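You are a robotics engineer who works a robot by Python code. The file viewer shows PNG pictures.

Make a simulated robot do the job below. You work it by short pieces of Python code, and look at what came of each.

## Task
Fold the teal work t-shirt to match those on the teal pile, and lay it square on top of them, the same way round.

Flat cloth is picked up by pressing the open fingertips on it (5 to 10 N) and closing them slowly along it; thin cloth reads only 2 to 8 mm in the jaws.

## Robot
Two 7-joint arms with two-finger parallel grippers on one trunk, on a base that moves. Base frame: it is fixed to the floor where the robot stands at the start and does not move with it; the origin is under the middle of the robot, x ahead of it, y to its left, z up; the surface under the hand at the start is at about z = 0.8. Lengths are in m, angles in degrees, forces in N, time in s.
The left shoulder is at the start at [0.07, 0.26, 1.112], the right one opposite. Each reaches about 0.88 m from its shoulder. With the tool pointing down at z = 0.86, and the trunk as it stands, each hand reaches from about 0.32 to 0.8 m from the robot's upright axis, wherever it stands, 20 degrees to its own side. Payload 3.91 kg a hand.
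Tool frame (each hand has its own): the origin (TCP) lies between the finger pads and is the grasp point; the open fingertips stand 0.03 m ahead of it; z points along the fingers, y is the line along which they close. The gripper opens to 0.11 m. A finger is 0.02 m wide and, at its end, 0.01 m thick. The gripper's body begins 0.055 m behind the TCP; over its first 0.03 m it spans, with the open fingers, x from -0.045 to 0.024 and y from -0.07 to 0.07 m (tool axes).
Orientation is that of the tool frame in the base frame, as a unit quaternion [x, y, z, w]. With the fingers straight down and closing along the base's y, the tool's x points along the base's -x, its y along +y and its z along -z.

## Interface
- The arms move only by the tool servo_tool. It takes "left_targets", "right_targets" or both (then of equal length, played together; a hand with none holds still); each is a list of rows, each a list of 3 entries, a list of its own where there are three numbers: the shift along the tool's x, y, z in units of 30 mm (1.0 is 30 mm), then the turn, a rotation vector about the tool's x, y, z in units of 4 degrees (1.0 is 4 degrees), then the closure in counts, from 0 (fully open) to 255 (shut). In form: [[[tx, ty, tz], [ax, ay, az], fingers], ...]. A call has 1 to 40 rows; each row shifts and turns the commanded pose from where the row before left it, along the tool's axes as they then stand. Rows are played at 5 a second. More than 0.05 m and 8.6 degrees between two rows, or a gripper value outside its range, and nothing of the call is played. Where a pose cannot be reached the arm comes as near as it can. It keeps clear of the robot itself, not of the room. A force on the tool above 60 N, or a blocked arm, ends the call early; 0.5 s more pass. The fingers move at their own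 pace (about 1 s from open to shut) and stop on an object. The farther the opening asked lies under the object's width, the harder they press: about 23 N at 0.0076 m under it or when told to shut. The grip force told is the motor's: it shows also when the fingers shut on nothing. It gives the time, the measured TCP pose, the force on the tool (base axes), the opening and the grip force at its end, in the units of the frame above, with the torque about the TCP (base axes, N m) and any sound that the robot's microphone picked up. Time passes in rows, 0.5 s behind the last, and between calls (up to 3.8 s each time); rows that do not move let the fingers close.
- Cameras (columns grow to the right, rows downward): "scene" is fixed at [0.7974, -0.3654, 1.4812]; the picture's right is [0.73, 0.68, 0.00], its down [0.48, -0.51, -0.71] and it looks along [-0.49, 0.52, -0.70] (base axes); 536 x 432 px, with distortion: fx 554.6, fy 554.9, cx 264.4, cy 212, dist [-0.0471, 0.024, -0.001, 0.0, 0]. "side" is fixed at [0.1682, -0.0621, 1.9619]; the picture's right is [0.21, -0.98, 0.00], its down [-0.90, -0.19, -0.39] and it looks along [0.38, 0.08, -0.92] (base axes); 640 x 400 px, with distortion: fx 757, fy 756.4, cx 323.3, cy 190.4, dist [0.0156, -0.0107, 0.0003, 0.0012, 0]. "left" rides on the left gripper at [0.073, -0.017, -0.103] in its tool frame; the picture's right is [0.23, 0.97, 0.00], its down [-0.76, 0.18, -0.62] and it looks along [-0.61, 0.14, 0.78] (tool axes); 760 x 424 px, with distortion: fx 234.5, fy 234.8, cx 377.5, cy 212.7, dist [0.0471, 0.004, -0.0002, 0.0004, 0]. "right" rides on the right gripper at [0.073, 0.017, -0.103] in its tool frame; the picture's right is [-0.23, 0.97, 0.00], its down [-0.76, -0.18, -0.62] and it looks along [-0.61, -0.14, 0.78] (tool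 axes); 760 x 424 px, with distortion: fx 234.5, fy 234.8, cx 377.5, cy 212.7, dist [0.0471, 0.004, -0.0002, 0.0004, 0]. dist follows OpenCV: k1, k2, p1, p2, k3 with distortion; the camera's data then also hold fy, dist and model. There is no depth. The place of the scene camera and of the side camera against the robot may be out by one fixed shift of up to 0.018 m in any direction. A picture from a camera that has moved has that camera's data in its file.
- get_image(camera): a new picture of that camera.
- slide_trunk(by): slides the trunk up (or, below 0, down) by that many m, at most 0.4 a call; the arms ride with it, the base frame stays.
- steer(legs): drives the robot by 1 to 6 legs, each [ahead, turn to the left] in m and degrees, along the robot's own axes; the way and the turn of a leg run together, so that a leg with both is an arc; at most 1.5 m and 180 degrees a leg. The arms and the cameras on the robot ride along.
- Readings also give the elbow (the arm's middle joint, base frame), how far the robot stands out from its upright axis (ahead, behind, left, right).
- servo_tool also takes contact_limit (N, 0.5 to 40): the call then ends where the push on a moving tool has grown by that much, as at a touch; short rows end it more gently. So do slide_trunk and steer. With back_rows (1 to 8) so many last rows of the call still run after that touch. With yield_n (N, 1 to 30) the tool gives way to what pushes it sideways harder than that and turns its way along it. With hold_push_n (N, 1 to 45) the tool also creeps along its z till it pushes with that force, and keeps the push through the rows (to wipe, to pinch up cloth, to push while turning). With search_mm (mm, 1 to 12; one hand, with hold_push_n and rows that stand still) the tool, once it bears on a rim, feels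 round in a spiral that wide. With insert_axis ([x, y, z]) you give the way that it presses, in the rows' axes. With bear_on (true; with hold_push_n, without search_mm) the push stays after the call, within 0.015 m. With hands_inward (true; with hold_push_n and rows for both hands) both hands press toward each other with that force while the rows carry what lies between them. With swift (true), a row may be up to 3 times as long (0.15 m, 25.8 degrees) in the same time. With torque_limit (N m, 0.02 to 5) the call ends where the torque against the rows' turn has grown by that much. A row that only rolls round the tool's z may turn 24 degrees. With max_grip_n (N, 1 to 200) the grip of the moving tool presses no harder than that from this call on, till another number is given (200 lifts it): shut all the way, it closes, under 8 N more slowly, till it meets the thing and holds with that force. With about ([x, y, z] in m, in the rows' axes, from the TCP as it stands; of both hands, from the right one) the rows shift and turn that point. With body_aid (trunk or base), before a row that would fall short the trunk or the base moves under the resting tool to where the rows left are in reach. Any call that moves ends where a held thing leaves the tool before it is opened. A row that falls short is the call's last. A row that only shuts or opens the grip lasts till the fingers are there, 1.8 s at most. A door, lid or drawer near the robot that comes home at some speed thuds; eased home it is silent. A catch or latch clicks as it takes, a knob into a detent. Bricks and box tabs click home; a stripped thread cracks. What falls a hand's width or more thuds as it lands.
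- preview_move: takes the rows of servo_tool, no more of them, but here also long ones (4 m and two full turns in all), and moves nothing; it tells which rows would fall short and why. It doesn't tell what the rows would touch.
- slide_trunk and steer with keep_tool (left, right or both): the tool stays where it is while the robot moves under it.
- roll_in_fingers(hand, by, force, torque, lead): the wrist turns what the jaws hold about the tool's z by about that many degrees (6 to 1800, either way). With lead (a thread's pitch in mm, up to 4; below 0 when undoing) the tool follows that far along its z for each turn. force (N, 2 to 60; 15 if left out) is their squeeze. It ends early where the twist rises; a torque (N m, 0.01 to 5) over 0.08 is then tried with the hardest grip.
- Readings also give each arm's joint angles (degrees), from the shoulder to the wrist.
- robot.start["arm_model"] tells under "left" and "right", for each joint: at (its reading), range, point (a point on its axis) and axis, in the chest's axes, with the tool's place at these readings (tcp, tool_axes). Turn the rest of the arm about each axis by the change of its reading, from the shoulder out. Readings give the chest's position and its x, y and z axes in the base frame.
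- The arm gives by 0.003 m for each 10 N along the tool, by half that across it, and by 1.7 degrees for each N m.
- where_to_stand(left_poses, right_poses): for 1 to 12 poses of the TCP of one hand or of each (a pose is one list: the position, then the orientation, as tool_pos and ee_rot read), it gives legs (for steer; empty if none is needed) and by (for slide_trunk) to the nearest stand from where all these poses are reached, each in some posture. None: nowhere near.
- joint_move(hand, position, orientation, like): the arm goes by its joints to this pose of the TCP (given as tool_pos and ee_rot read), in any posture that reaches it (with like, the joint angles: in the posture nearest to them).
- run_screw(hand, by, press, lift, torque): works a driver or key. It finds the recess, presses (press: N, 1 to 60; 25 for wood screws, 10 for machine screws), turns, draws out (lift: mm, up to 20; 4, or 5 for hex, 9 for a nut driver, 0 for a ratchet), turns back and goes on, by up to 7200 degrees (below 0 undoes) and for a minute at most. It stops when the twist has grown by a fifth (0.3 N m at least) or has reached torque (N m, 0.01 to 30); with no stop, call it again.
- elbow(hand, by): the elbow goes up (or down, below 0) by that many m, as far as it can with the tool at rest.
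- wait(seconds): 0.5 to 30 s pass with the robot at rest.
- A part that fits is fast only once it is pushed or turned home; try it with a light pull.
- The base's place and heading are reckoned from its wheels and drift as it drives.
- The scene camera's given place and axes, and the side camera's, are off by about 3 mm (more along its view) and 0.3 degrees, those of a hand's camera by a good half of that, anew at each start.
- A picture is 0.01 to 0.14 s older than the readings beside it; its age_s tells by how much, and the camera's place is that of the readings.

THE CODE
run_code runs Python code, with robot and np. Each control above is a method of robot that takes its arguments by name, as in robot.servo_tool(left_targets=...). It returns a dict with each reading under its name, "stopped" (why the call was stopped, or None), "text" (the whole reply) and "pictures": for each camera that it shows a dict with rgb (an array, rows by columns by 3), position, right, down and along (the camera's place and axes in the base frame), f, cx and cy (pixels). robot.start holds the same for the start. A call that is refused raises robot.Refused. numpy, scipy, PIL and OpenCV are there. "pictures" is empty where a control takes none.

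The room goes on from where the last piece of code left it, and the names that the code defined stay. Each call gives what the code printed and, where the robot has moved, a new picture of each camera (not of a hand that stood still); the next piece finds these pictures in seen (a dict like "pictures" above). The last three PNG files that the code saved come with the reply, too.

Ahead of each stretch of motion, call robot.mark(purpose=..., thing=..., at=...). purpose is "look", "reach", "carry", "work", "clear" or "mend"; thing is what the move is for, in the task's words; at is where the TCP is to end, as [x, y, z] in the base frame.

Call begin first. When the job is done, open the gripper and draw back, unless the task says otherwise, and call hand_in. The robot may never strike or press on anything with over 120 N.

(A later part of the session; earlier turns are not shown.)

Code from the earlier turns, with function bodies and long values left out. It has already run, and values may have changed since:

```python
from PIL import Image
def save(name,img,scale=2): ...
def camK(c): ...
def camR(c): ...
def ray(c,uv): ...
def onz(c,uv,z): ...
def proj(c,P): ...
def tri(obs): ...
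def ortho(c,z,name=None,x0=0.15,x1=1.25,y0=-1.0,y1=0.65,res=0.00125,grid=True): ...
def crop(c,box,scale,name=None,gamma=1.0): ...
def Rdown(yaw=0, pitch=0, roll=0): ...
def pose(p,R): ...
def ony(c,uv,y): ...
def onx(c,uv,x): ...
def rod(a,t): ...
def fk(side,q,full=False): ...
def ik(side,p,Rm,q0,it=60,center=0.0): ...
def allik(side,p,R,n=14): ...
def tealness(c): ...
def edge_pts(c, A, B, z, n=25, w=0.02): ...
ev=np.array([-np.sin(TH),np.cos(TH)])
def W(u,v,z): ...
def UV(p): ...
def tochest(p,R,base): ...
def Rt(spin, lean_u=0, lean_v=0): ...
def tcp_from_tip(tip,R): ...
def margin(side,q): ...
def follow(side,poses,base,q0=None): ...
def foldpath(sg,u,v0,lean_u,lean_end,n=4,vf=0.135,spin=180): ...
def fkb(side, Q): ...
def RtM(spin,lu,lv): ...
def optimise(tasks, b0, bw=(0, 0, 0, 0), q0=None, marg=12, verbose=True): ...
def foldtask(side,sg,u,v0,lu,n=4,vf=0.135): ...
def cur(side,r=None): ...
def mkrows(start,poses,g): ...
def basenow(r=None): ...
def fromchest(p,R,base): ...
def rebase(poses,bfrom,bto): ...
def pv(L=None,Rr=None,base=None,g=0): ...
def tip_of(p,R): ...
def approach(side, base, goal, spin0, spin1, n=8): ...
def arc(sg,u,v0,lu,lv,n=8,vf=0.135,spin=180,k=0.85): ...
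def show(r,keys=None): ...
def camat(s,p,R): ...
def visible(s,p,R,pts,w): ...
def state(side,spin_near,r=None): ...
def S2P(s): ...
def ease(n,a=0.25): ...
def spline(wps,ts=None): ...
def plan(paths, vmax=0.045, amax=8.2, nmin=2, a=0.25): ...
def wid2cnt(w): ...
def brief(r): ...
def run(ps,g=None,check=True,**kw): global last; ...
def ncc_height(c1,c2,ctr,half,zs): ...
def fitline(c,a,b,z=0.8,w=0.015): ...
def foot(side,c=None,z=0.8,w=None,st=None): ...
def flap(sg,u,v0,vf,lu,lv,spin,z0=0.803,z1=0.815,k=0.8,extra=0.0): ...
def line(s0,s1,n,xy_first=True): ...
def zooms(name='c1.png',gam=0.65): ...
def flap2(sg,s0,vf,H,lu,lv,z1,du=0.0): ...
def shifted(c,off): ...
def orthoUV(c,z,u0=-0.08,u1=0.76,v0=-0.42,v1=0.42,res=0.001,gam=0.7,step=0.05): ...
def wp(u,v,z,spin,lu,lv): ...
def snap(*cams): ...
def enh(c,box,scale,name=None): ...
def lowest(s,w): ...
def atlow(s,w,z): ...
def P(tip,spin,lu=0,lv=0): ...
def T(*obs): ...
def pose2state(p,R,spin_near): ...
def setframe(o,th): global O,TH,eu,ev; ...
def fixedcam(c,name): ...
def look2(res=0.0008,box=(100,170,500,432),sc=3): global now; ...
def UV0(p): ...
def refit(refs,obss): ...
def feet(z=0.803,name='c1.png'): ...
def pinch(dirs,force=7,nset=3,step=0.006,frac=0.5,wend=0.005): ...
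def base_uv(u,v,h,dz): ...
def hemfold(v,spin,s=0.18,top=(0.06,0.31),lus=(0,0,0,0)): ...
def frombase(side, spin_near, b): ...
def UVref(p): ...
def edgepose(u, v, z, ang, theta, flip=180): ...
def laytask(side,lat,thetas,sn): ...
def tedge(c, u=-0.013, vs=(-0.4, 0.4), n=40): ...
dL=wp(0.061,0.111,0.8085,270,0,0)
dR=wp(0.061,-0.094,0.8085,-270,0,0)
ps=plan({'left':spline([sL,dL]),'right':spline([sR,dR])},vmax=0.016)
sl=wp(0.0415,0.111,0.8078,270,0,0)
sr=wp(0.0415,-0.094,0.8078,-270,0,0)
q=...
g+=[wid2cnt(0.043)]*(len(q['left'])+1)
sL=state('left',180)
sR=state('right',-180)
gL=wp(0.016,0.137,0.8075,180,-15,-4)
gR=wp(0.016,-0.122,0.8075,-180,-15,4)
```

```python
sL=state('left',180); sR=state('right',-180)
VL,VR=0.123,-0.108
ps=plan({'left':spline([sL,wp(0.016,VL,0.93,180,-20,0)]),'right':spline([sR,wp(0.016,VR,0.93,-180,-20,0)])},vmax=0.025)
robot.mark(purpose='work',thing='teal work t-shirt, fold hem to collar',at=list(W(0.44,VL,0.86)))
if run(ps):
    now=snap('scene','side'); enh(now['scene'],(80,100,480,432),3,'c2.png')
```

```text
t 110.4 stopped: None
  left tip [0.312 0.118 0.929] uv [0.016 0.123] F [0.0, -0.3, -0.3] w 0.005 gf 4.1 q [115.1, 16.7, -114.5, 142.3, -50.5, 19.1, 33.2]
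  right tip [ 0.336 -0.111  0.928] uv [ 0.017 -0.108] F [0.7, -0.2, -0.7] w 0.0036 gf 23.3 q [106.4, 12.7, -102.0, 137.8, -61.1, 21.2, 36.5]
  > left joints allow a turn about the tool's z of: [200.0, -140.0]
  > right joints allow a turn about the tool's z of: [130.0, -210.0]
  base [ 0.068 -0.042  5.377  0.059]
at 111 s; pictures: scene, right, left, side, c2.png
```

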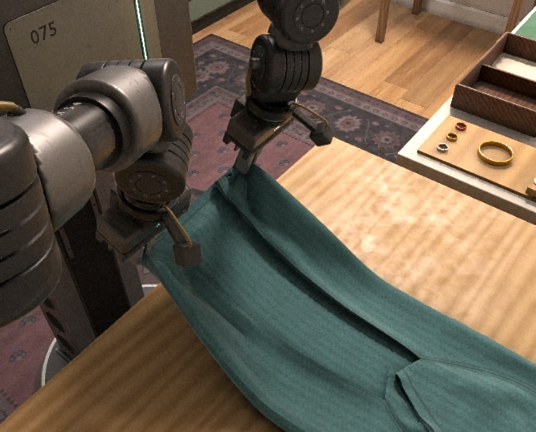

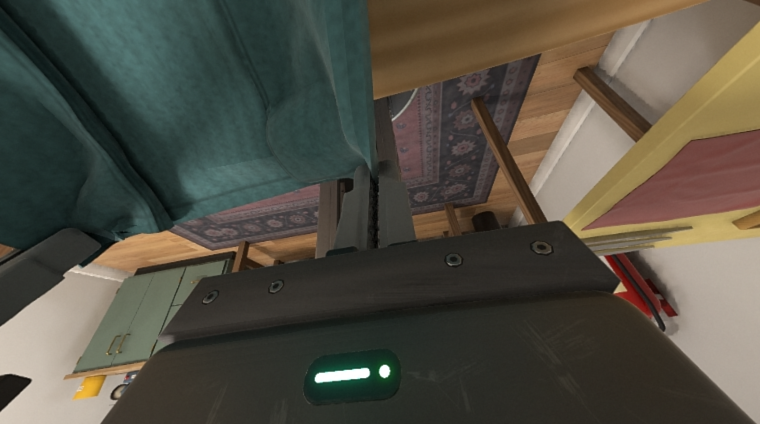

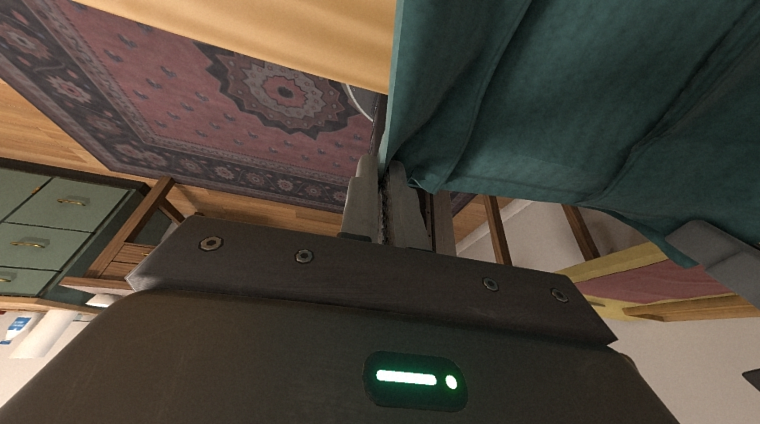

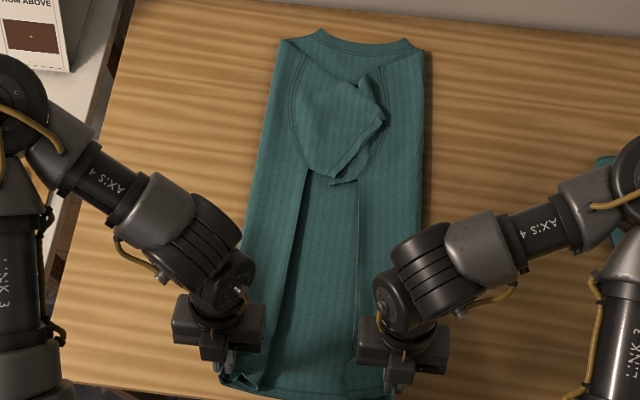

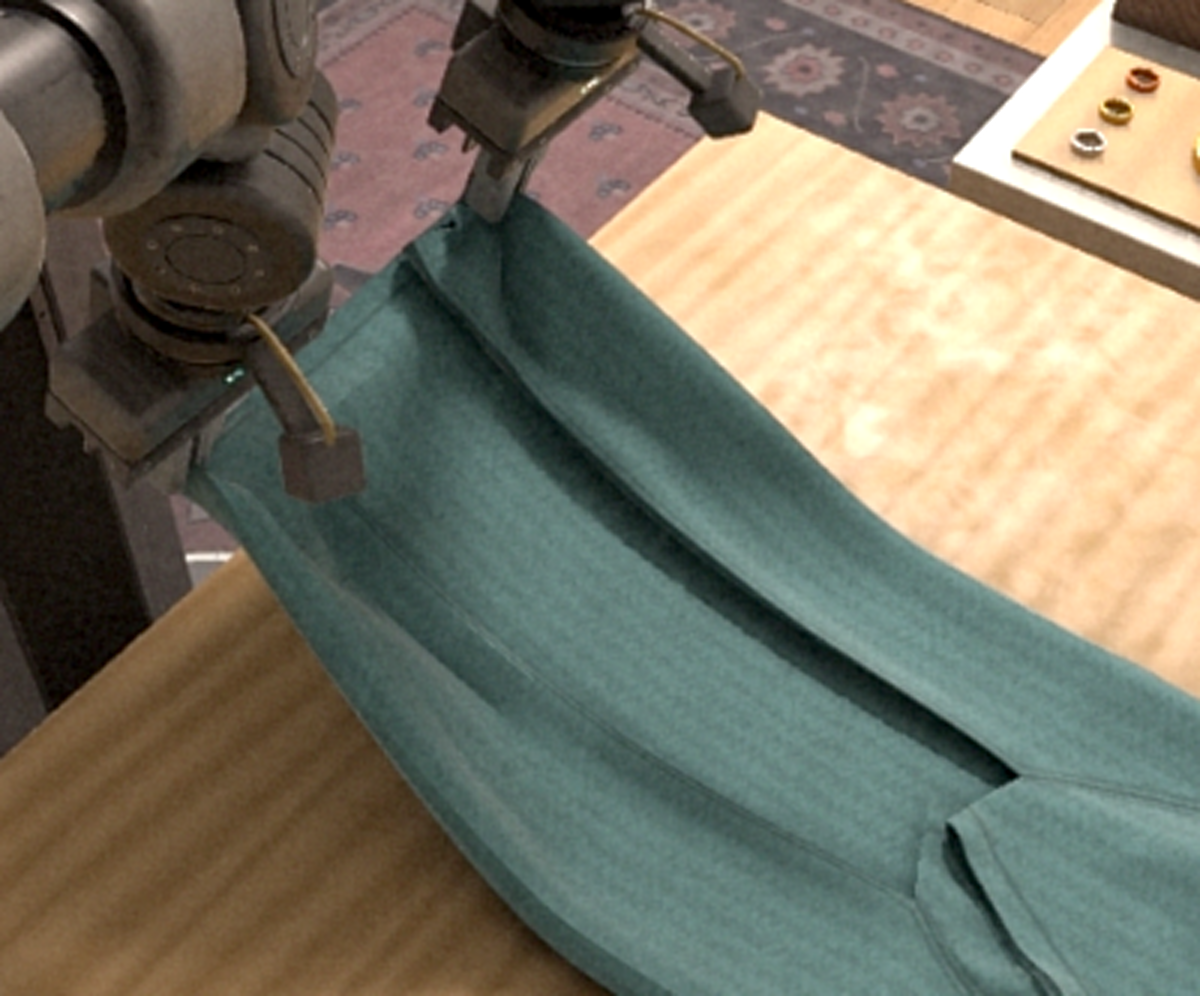

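```python
sL=state('left',180); sR=state('right',-180)
ps=plan({'left':spline([sL,wp(0.022,VL,1.145,180,-22,0)]),'right':spline([sR,wp(0.022,VR,1.145,-180,-22,0)])},vmax=0.03)
if run(ps): look2(res=0.001,box=(60,0,536,432),sc=2)
```

```text
t 113.4 stopped: None
  left tip [0.319 0.118 1.144] uv [0.023 0.123] F [0.2, 0.0, -0.5] w 0.005 gf 4.3 q [141.9, 26.2, -101.9, 130.6, -50.9, 62.6, 31.4]
  right tip [ 0.341 -0.112  1.145] uv [ 0.022 -0.108] F [0.4, -0.1, -0.3] w 0.0036 gf 22.7 q [131.2, 20.6, -86.6, 126.7, -62.7, 60.8, 34.2]
  > left joints allow a turn about the tool's z of: [200.0, -140.0]
  > right joints allow a turn about the tool's z of: [140.0, -200.0]
  base [ 0.068 -0.041  5.377  0.06 ]
at 114 s; pictures: scene, right, left, side, c1.png, c2.png
```

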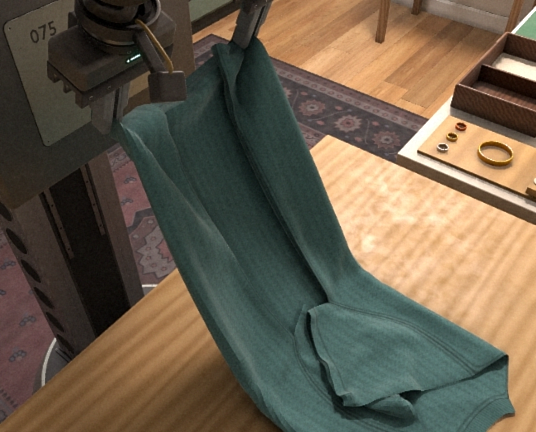

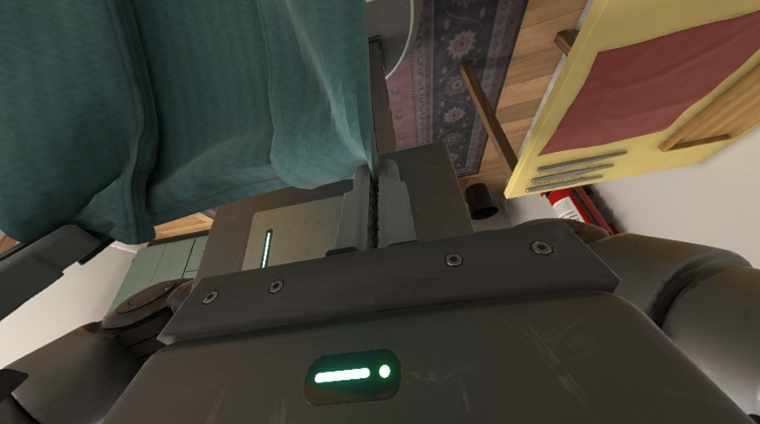

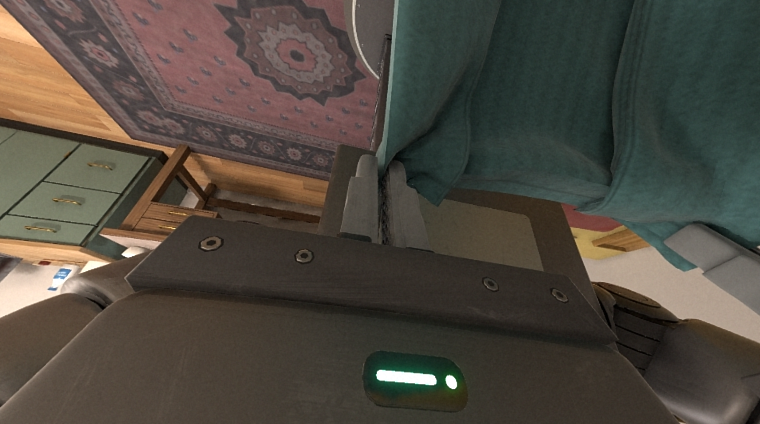

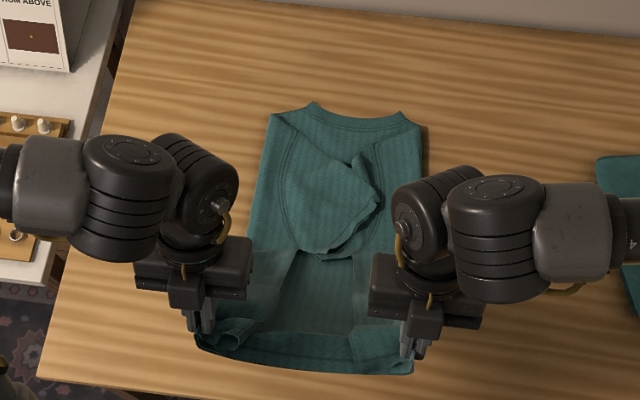

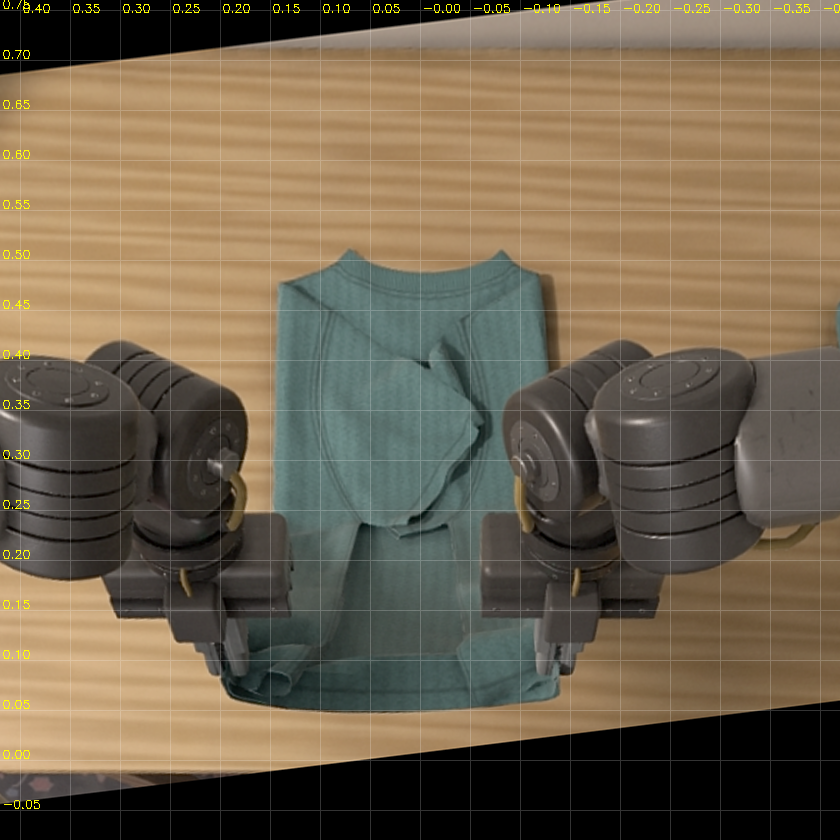

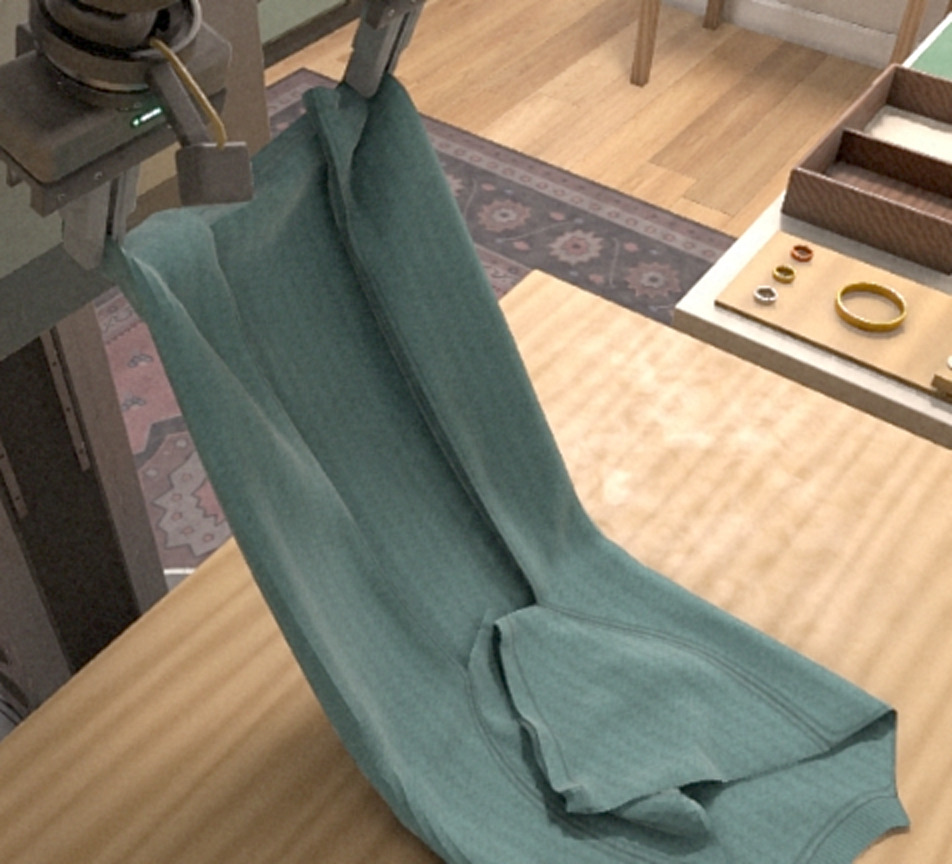

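```python
sL=state('left',180); sR=state('right',-180)
def hp(v,spin,s0):
    pts=[s0,wp(0.07,v,1.122,spin,-17,0),wp(0.135,v,1.108,spin,-8,0),wp(0.21,v,1.10,spin,0,0)]
    for a,lu in ((62,3),(42,8),(22,14)): pts.append(wp(0.171+0.275*np.cos(np.radians(a)),v,0.812+0.285*np.sin(np.radians(a)),spin,lu,0))
    pts.append(wp(0.44,v,0.845,spin,16,0)); return spline(pts)
ps=plan({'left':hp(VL+0.002,180,sL),'right':hp(VR+0.002,-180,sR)},vmax=0.033); print(len(ps['left']))
if run(ps): look2(res=0.001,box=(160,130,536,432),sc=3)
```

```text
22
t 119.2 stopped: None
  left tip [0.734 0.161 0.845] uv [0.44  0.125] F [0.2, -0.1, 0.1] w 0.005 gf 3.5 q [100.6, 8.0, -127.0, 71.1, -52.3, 6.4, -22.8]
  right tip [ 0.757 -0.066  0.844] uv [ 0.44  -0.103] F [0.4, -0.5, -0.2] w 0.0036 gf 22.8 q [100.4, 0.9, -128.6, 66.5, -51.4, 9.3, -19.5]
  > left joints allow a turn about the tool's z of: [160.0, -210.0]
  > right joints allow a turn about the tool's z of: [220.0, -160.0]
  base [ 0.068 -0.041  5.377  0.06 ]
at 119 s; pictures: scene, right, left, side, c1.png, c2.png
```

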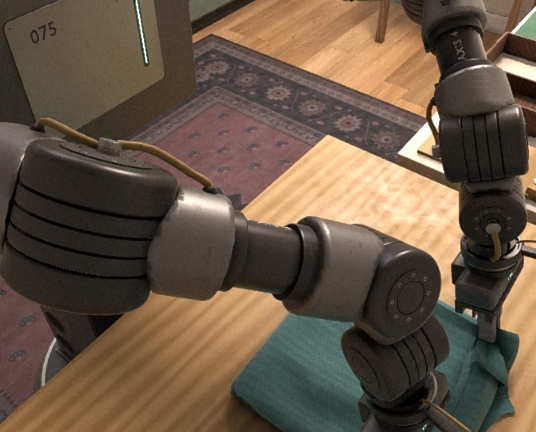

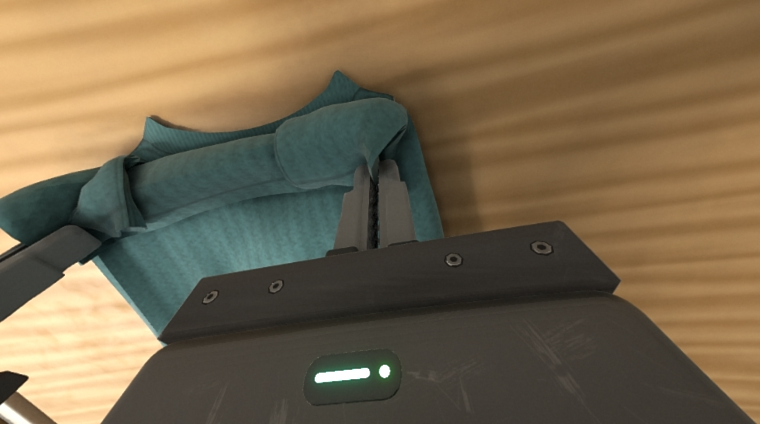

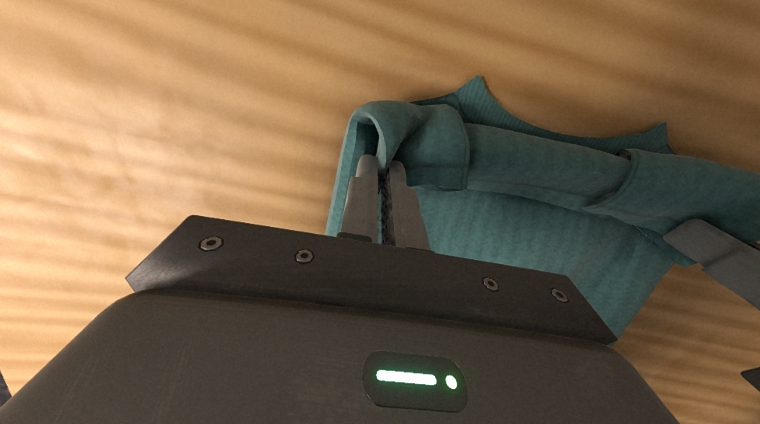

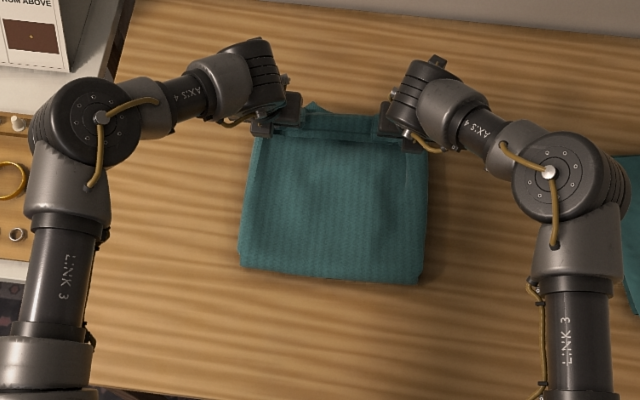

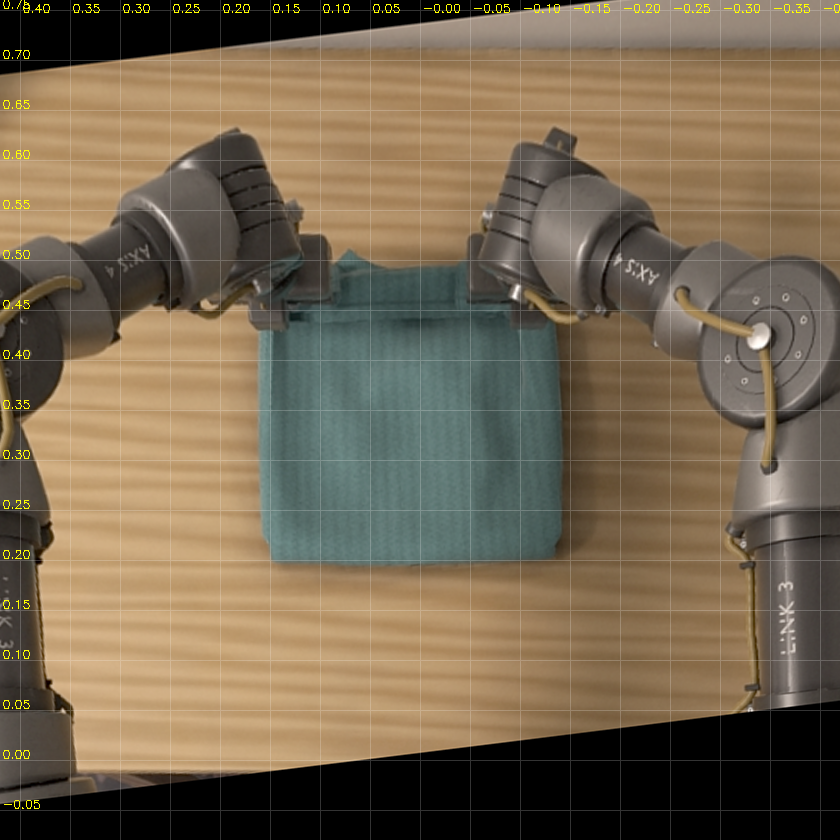

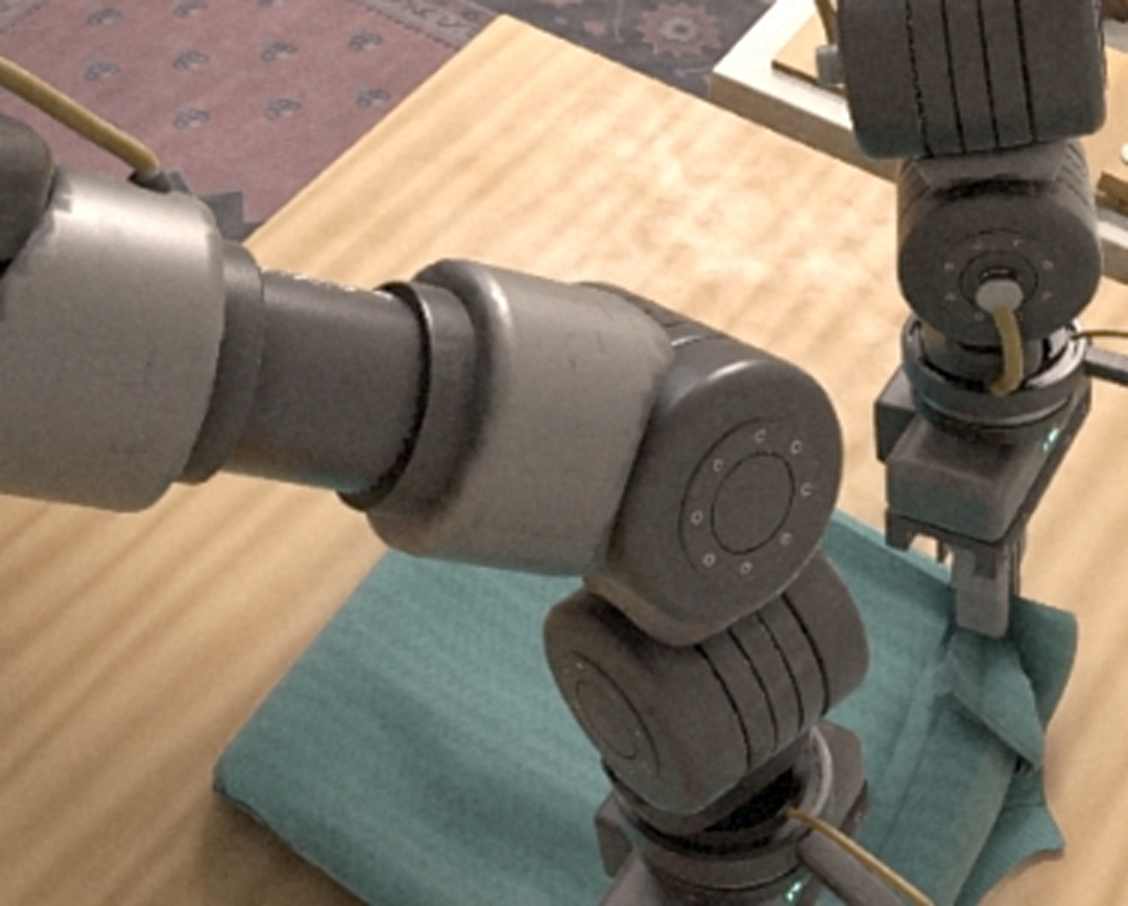

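```python
sL=state('left',180); sR=state('right',-180)
def hp(v,spin,s0):
    pts=[(0.405,0.945,8),(0.31,1.055,-2),(0.20,1.10,-14),(0.13,1.10,-20),(0.118,1.083,-22),(0.18,1.078,-22),(0.262,1.025,-20),(0.325,0.945,-17),(0.358,0.87,-14)]
    return spline([s0]+[wp(u,v,z,spin,lu,0) for u,z,lu in pts],np.array([0,0.11,0.25,0.37,0.45,0.5,0.58,0.70,0.85,1.0]))
ps=plan({'left':hp(VL+0.002,180,sL),'right':hp(VR+0.003,-180,sR)},vmax=0.04,a=0.12); print(len(ps['left']))
robot.mark(purpose='mend',thing='teal work t-shirt, cross fold',at=list(ps['left'][-1][0]))
if run(ps): look2(res=0.001,box=(160,130,536,432),sc=3)
```

```text
30
t 126.0 stopped: None
  left tip [0.653 0.153 0.87 ] uv [0.358 0.125] F [-0.1, 0.3, -0.3] w 0.005 gf 4.0 q [102.8, -1.0, -136.6, 56.7, -63.6, 47.2, -31.9]
  right tip [ 0.676 -0.076  0.87 ] uv [ 0.359 -0.105] F [0.1, 0.0, -0.4] w 0.0036 gf 22.7 q [102.1, -7.9, -139.5, 51.5, -61.6, 51.9, -29.0]
  > left joints allow a turn about the tool's z of: [150.0, -220.0]
  > right joints allow a turn about the tool's z of: [220.0, -150.0]
  base [ 0.068 -0.041  5.377  0.06 ]
at 126 s; pictures: scene, right, left, side, c1.png, c2.png
```

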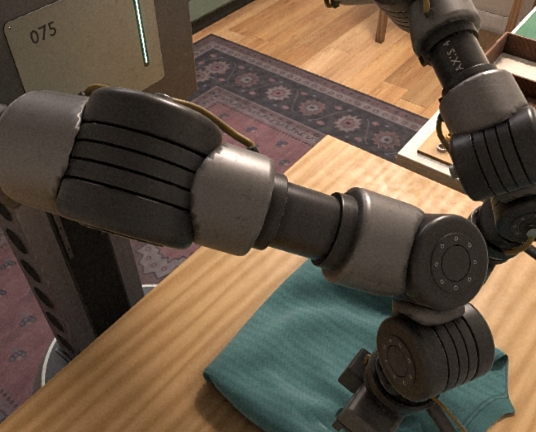

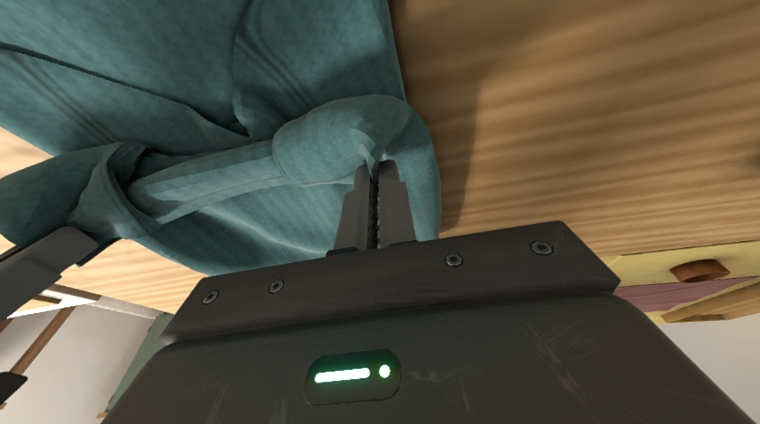

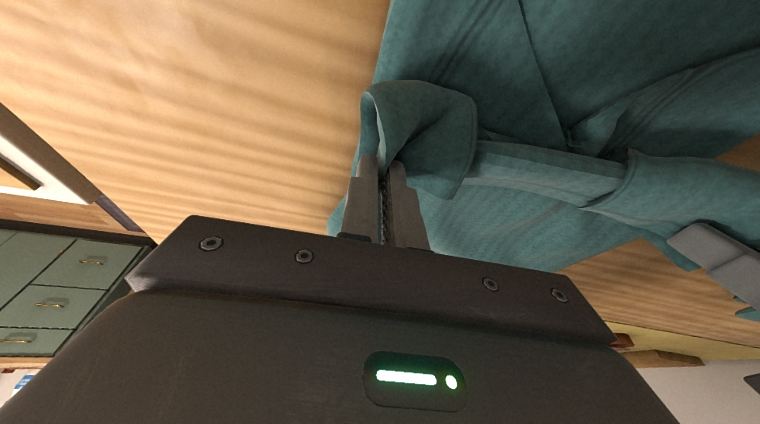

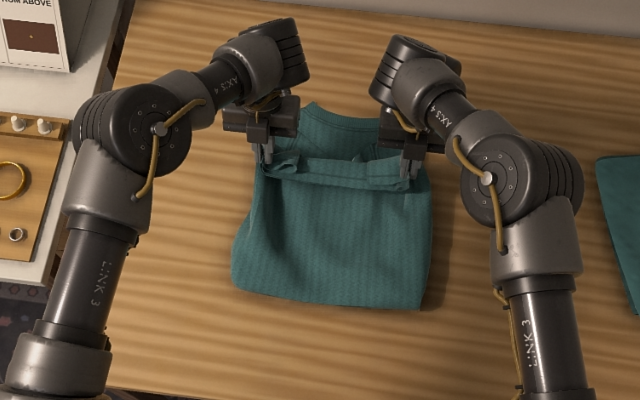

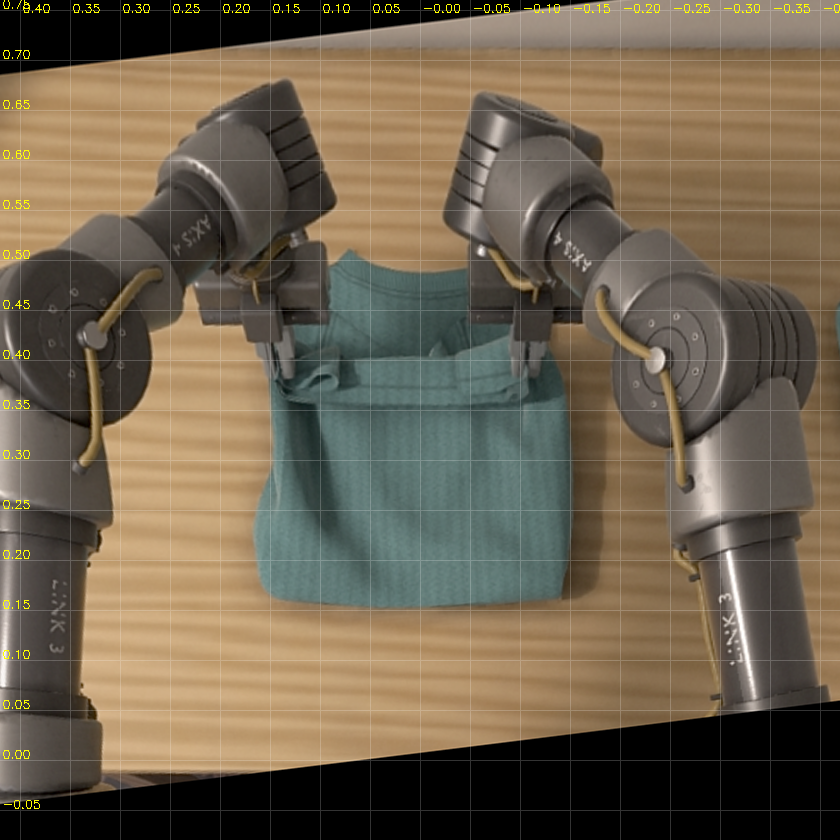

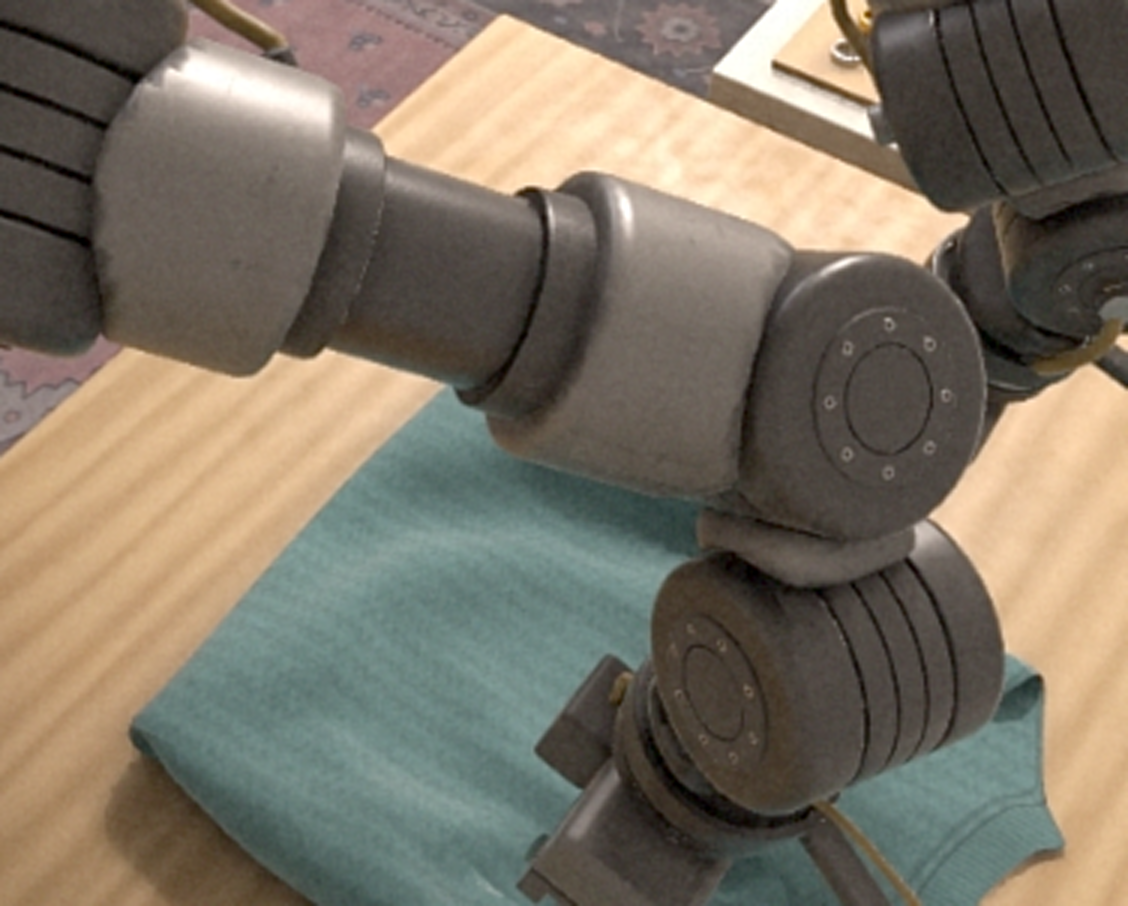

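```python
sL=state('left',180); sR=state('right',-180)
ps=plan({'left':spline([sL,wp(0.386,VL+0.001,0.862,180,-9,0)]),'right':spline([sR,wp(0.386,VR+0.003,0.862,-180,-9,0)])},vmax=0.01)
robot.mark(purpose='work',thing='teal work t-shirt, fold hem to collar',at=list(ps['left'][-1][0]))
if run(ps):
    now=snap('side','left','right','scene'); Image.fromarray(orthoUV(fixedcam(now['side'],'side'),0.815,0.08,0.6,-0.25,0.25,0.0006)).save('c1.png')
    Image.fromarray(np.hstack([enh(now['left'],(300,30,760,330),2),enh(now['right'],(0,30,460,330),2)])).save('c2.png')
```

```text
t 127.5 stopped: None
  left tip [0.681 0.156 0.862] uv [0.386 0.125] F [0.0, -0.1, -0.3] w 0.005 gf 4.0 q [100.0, -1.6, -134.3, 50.5, -65.3, 42.7, -35.7]
  right tip [ 0.702 -0.073  0.862] uv [ 0.385 -0.105] F [0.1, -0.2, -0.4] w 0.0036 gf 23.1 q [100.3, -8.8, -140.7, 47.2, -59.0, 49.6, -29.1]
  > left joints allow a turn about the tool's z of: [150.0, -220.0]
  > right joints allow a turn about the tool's z of: [220.0, -150.0]
  base [ 0.068 -0.041  5.377  0.061]
at 128 s; pictures: scene, right, left, side, c1.png, c2.png
```

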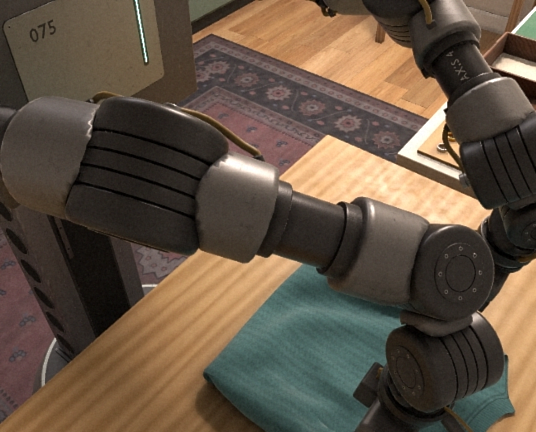

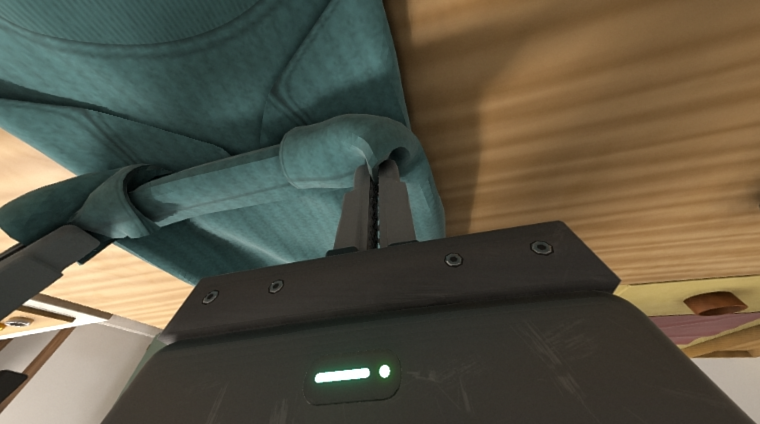

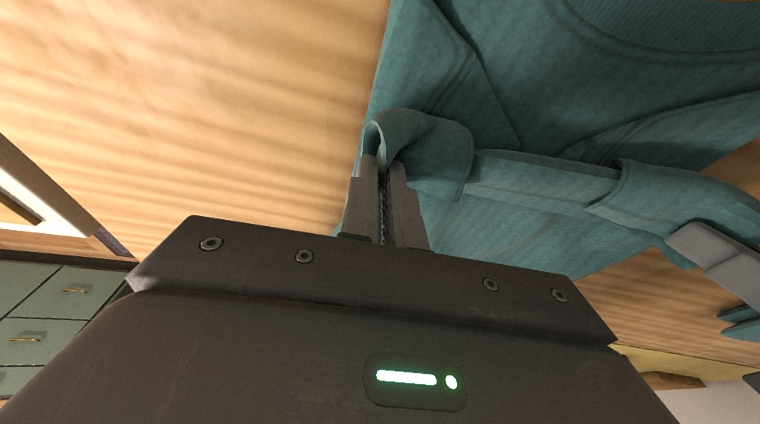

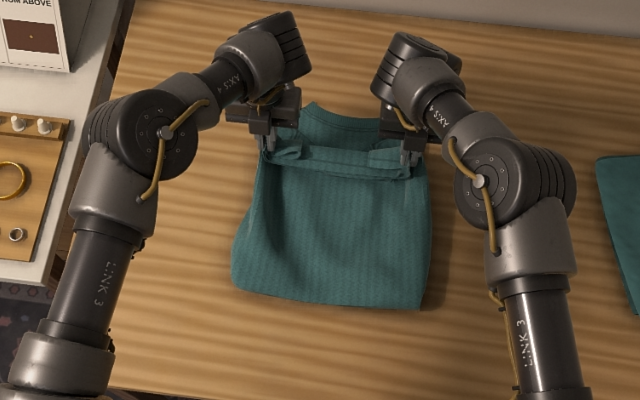

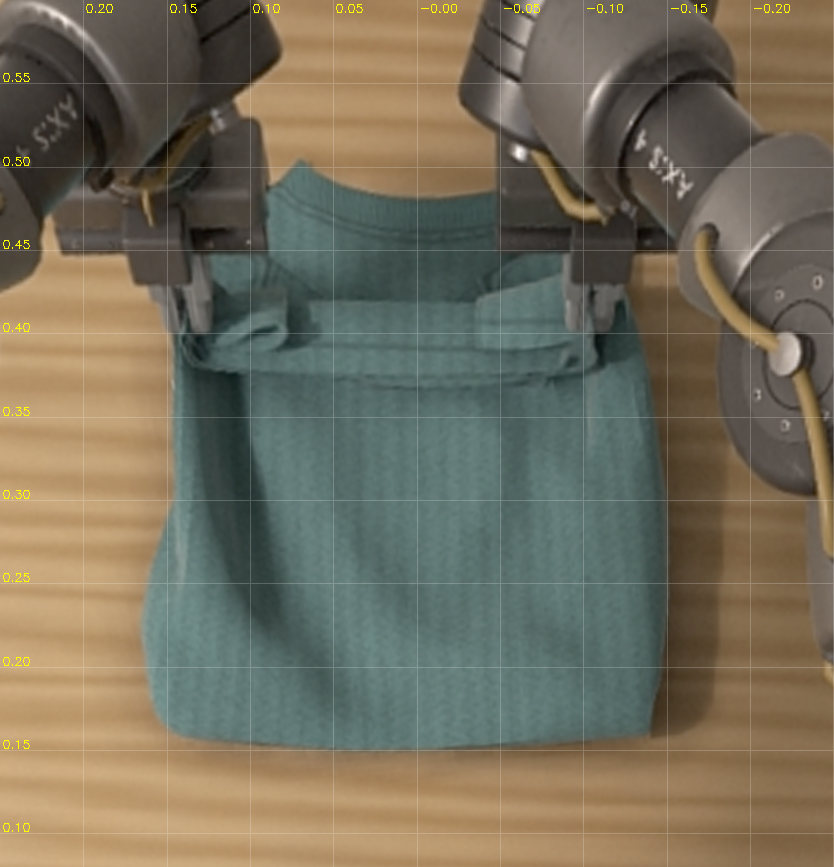

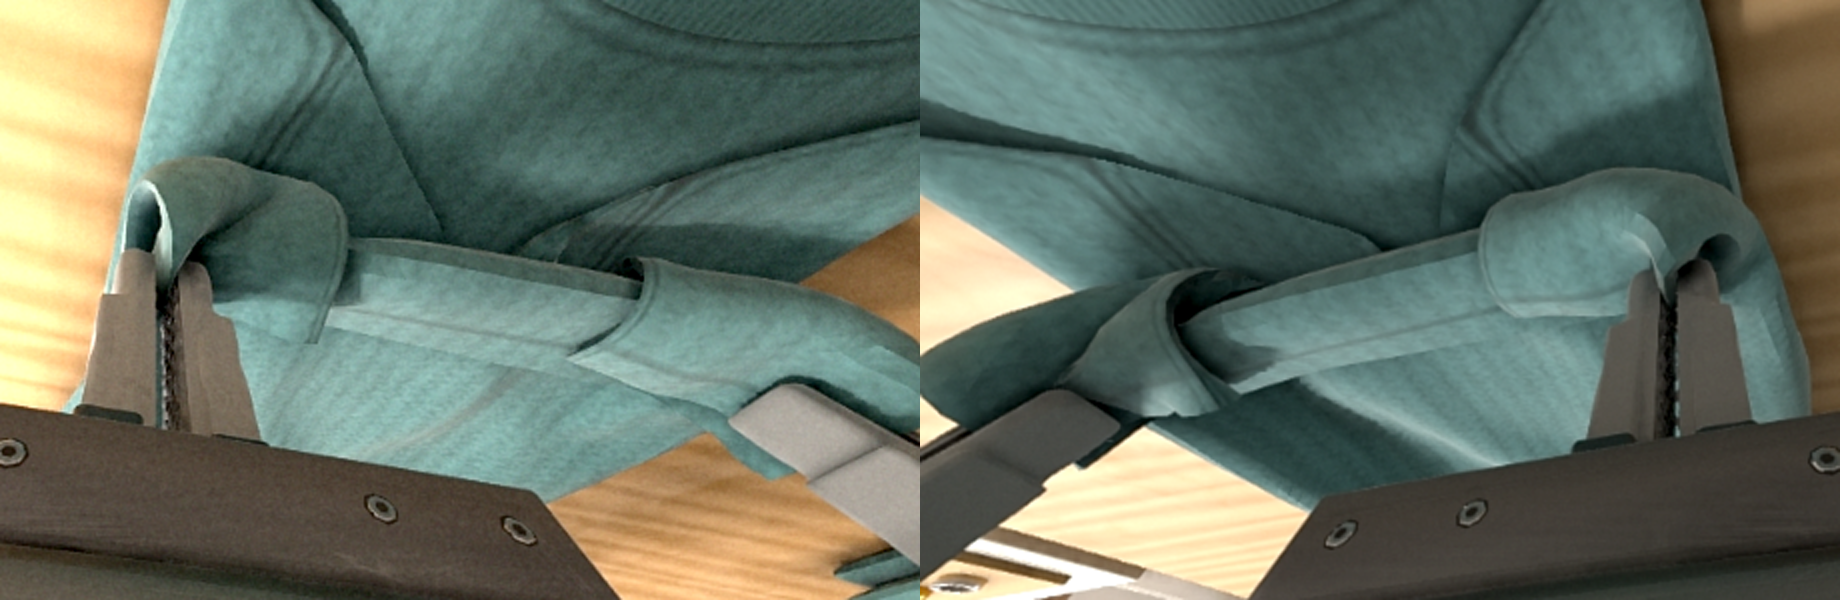

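```python
sL=state('left',180); sR=state('right',-180)
def seq(v,spin,s0,sg):
    a=[wp(0.394,v,0.861,spin,-7,0),wp(0.403,v,0.859,spin,-5,0),wp(0.41,v,0.855,spin,-3,0),wp(0.414,v,0.850,spin,-2,0)]
    return [S2P(s) for s in a]
ps={'left':seq(VL+0.001,180,sL,1),'right':seq(VR+0.003,-180,sR,-1)}
if run(ps):
    now=snap('side','left','right','scene'); Image.fromarray(orthoUV(fixedcam(now['side'],'side'),0.82,0.08,0.6,-0.25,0.25,0.0006)).save('c1.png')
```

```text
t 129.1 stopped: None
  left tip [0.708 0.158 0.85 ] uv [0.414 0.124] F [0.1, -0.1, 0.1] w 0.005 gf 3.8 q [97.9, -0.1, -128.9, 49.7, -64.9, 32.0, -36.1]
  right tip [ 0.731 -0.071  0.849] uv [ 0.414 -0.106] F [0.2, 0.1, -0.3] w 0.0036 gf 22.7 q [96.7, -7.3, -132.0, 42.6, -64.2, 36.9, -34.8]
  > left joints allow a turn about the tool's z of: [150.0, -220.0]
  > right joints allow a turn about the tool's z of: [230.0, -150.0]
  base [ 0.068 -0.041  5.377  0.06 ]
at 130 s; pictures: scene, right, left, side, c1.png
```

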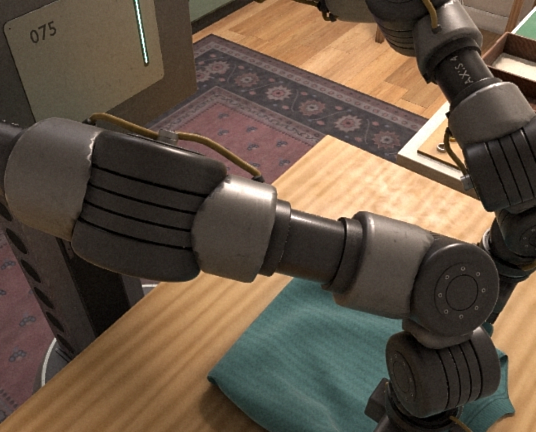

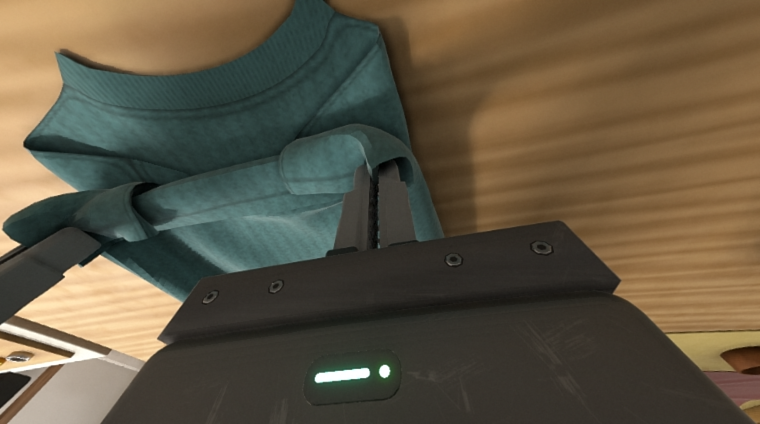

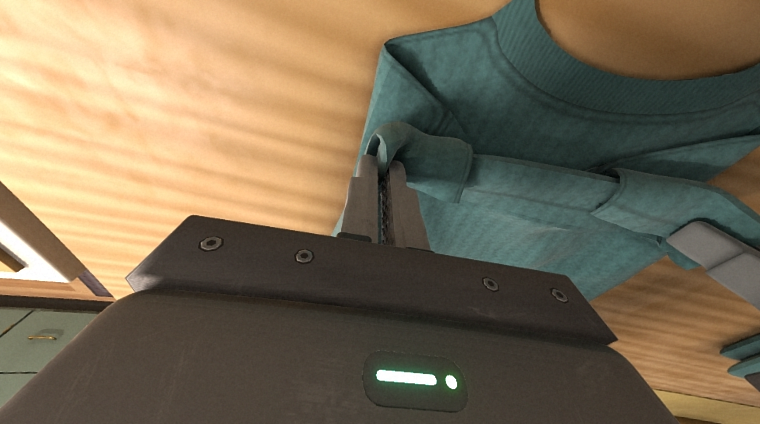

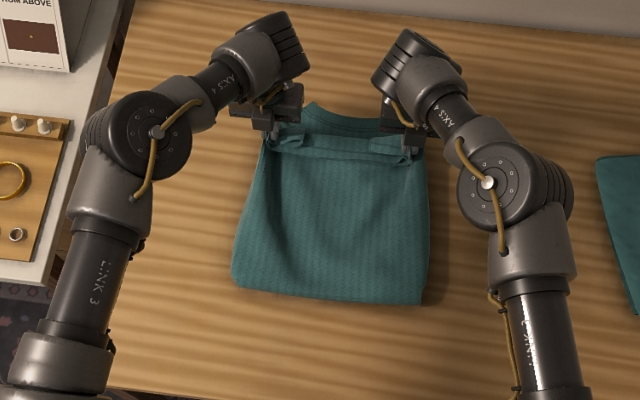

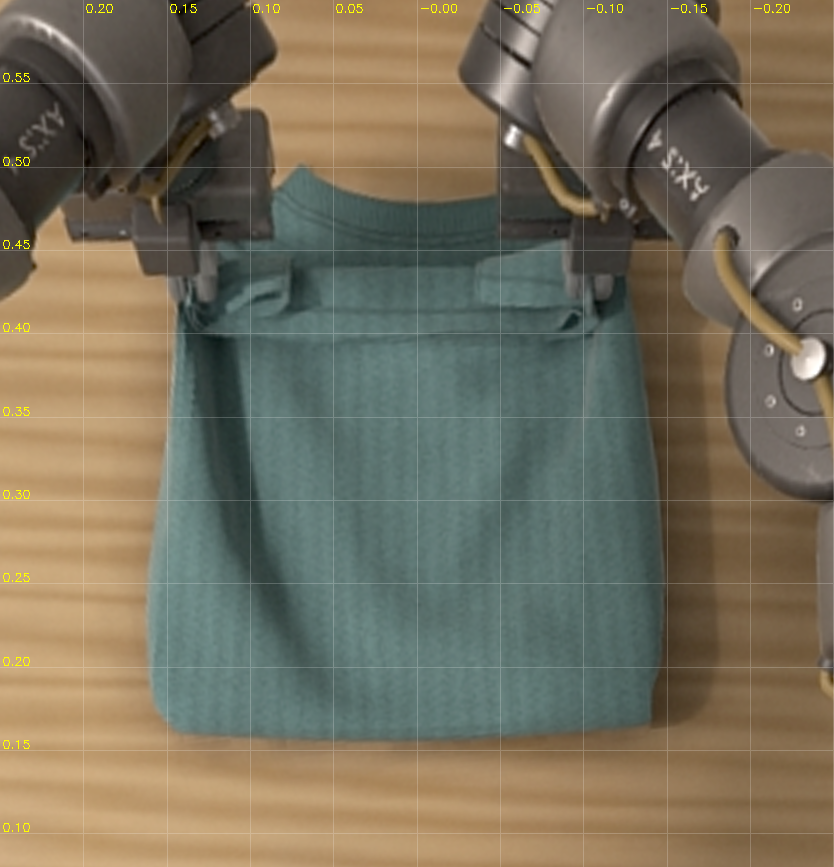

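```python
def seq(v,spin,sg):
    return [S2P(wp(0.414+0.002*i,v+sg*0.001*i,0.850-0.001*i,spin,-2+i,0)) for i in range(1,5)]
g=[wid2cnt(w) for w in (0.015,0.03,0.04,0.045)]
robot.mark(purpose='clear',thing='teal work t-shirt, hem',at=list(seq(VL+0.001,180,1)[-1][0]))
if run({'left':seq(VL+0.001,180,1),'right':seq(VR+0.003,-180,-1)},{'left':g,'right':g}):
    now=snap('side','left','right','scene'); Image.fromarray(orthoUV(fixedcam(now['side'],'side'),0.82,0.08,0.6,-0.25,0.25,0.0006)).save('c1.png')
    Image.fromarray(np.hstack([enh(now['left'],(300,0,760,300),2),enh(now['right'],(0,0,460,300),2)])).save('c2.png')
```

```text
t 131.3 stopped: None
  left tip [0.717 0.162 0.846] uv [0.423 0.127] F [0.2, -0.1, -0.2] w 0.0445 gf 0.0 q [98.0, 2.8, -126.4, 54.3, -62.4, 25.4, -33.9]
  right tip [ 0.74  -0.073  0.846] uv [ 0.422 -0.109] F [0.2, -0.2, -0.3] w 0.0448 gf 0.2 q [97.2, -4.5, -128.5, 47.9, -62.6, 29.2, -32.3]
  > left joints allow a turn about the tool's z of: [150.0, -220.0]
  > right joints allow a turn about the tool's z of: [220.0, -150.0]
  base [ 0.068 -0.041  5.377  0.06 ]
at 132 s; pictures: scene, right, left, side, c1.png, c2.png
```

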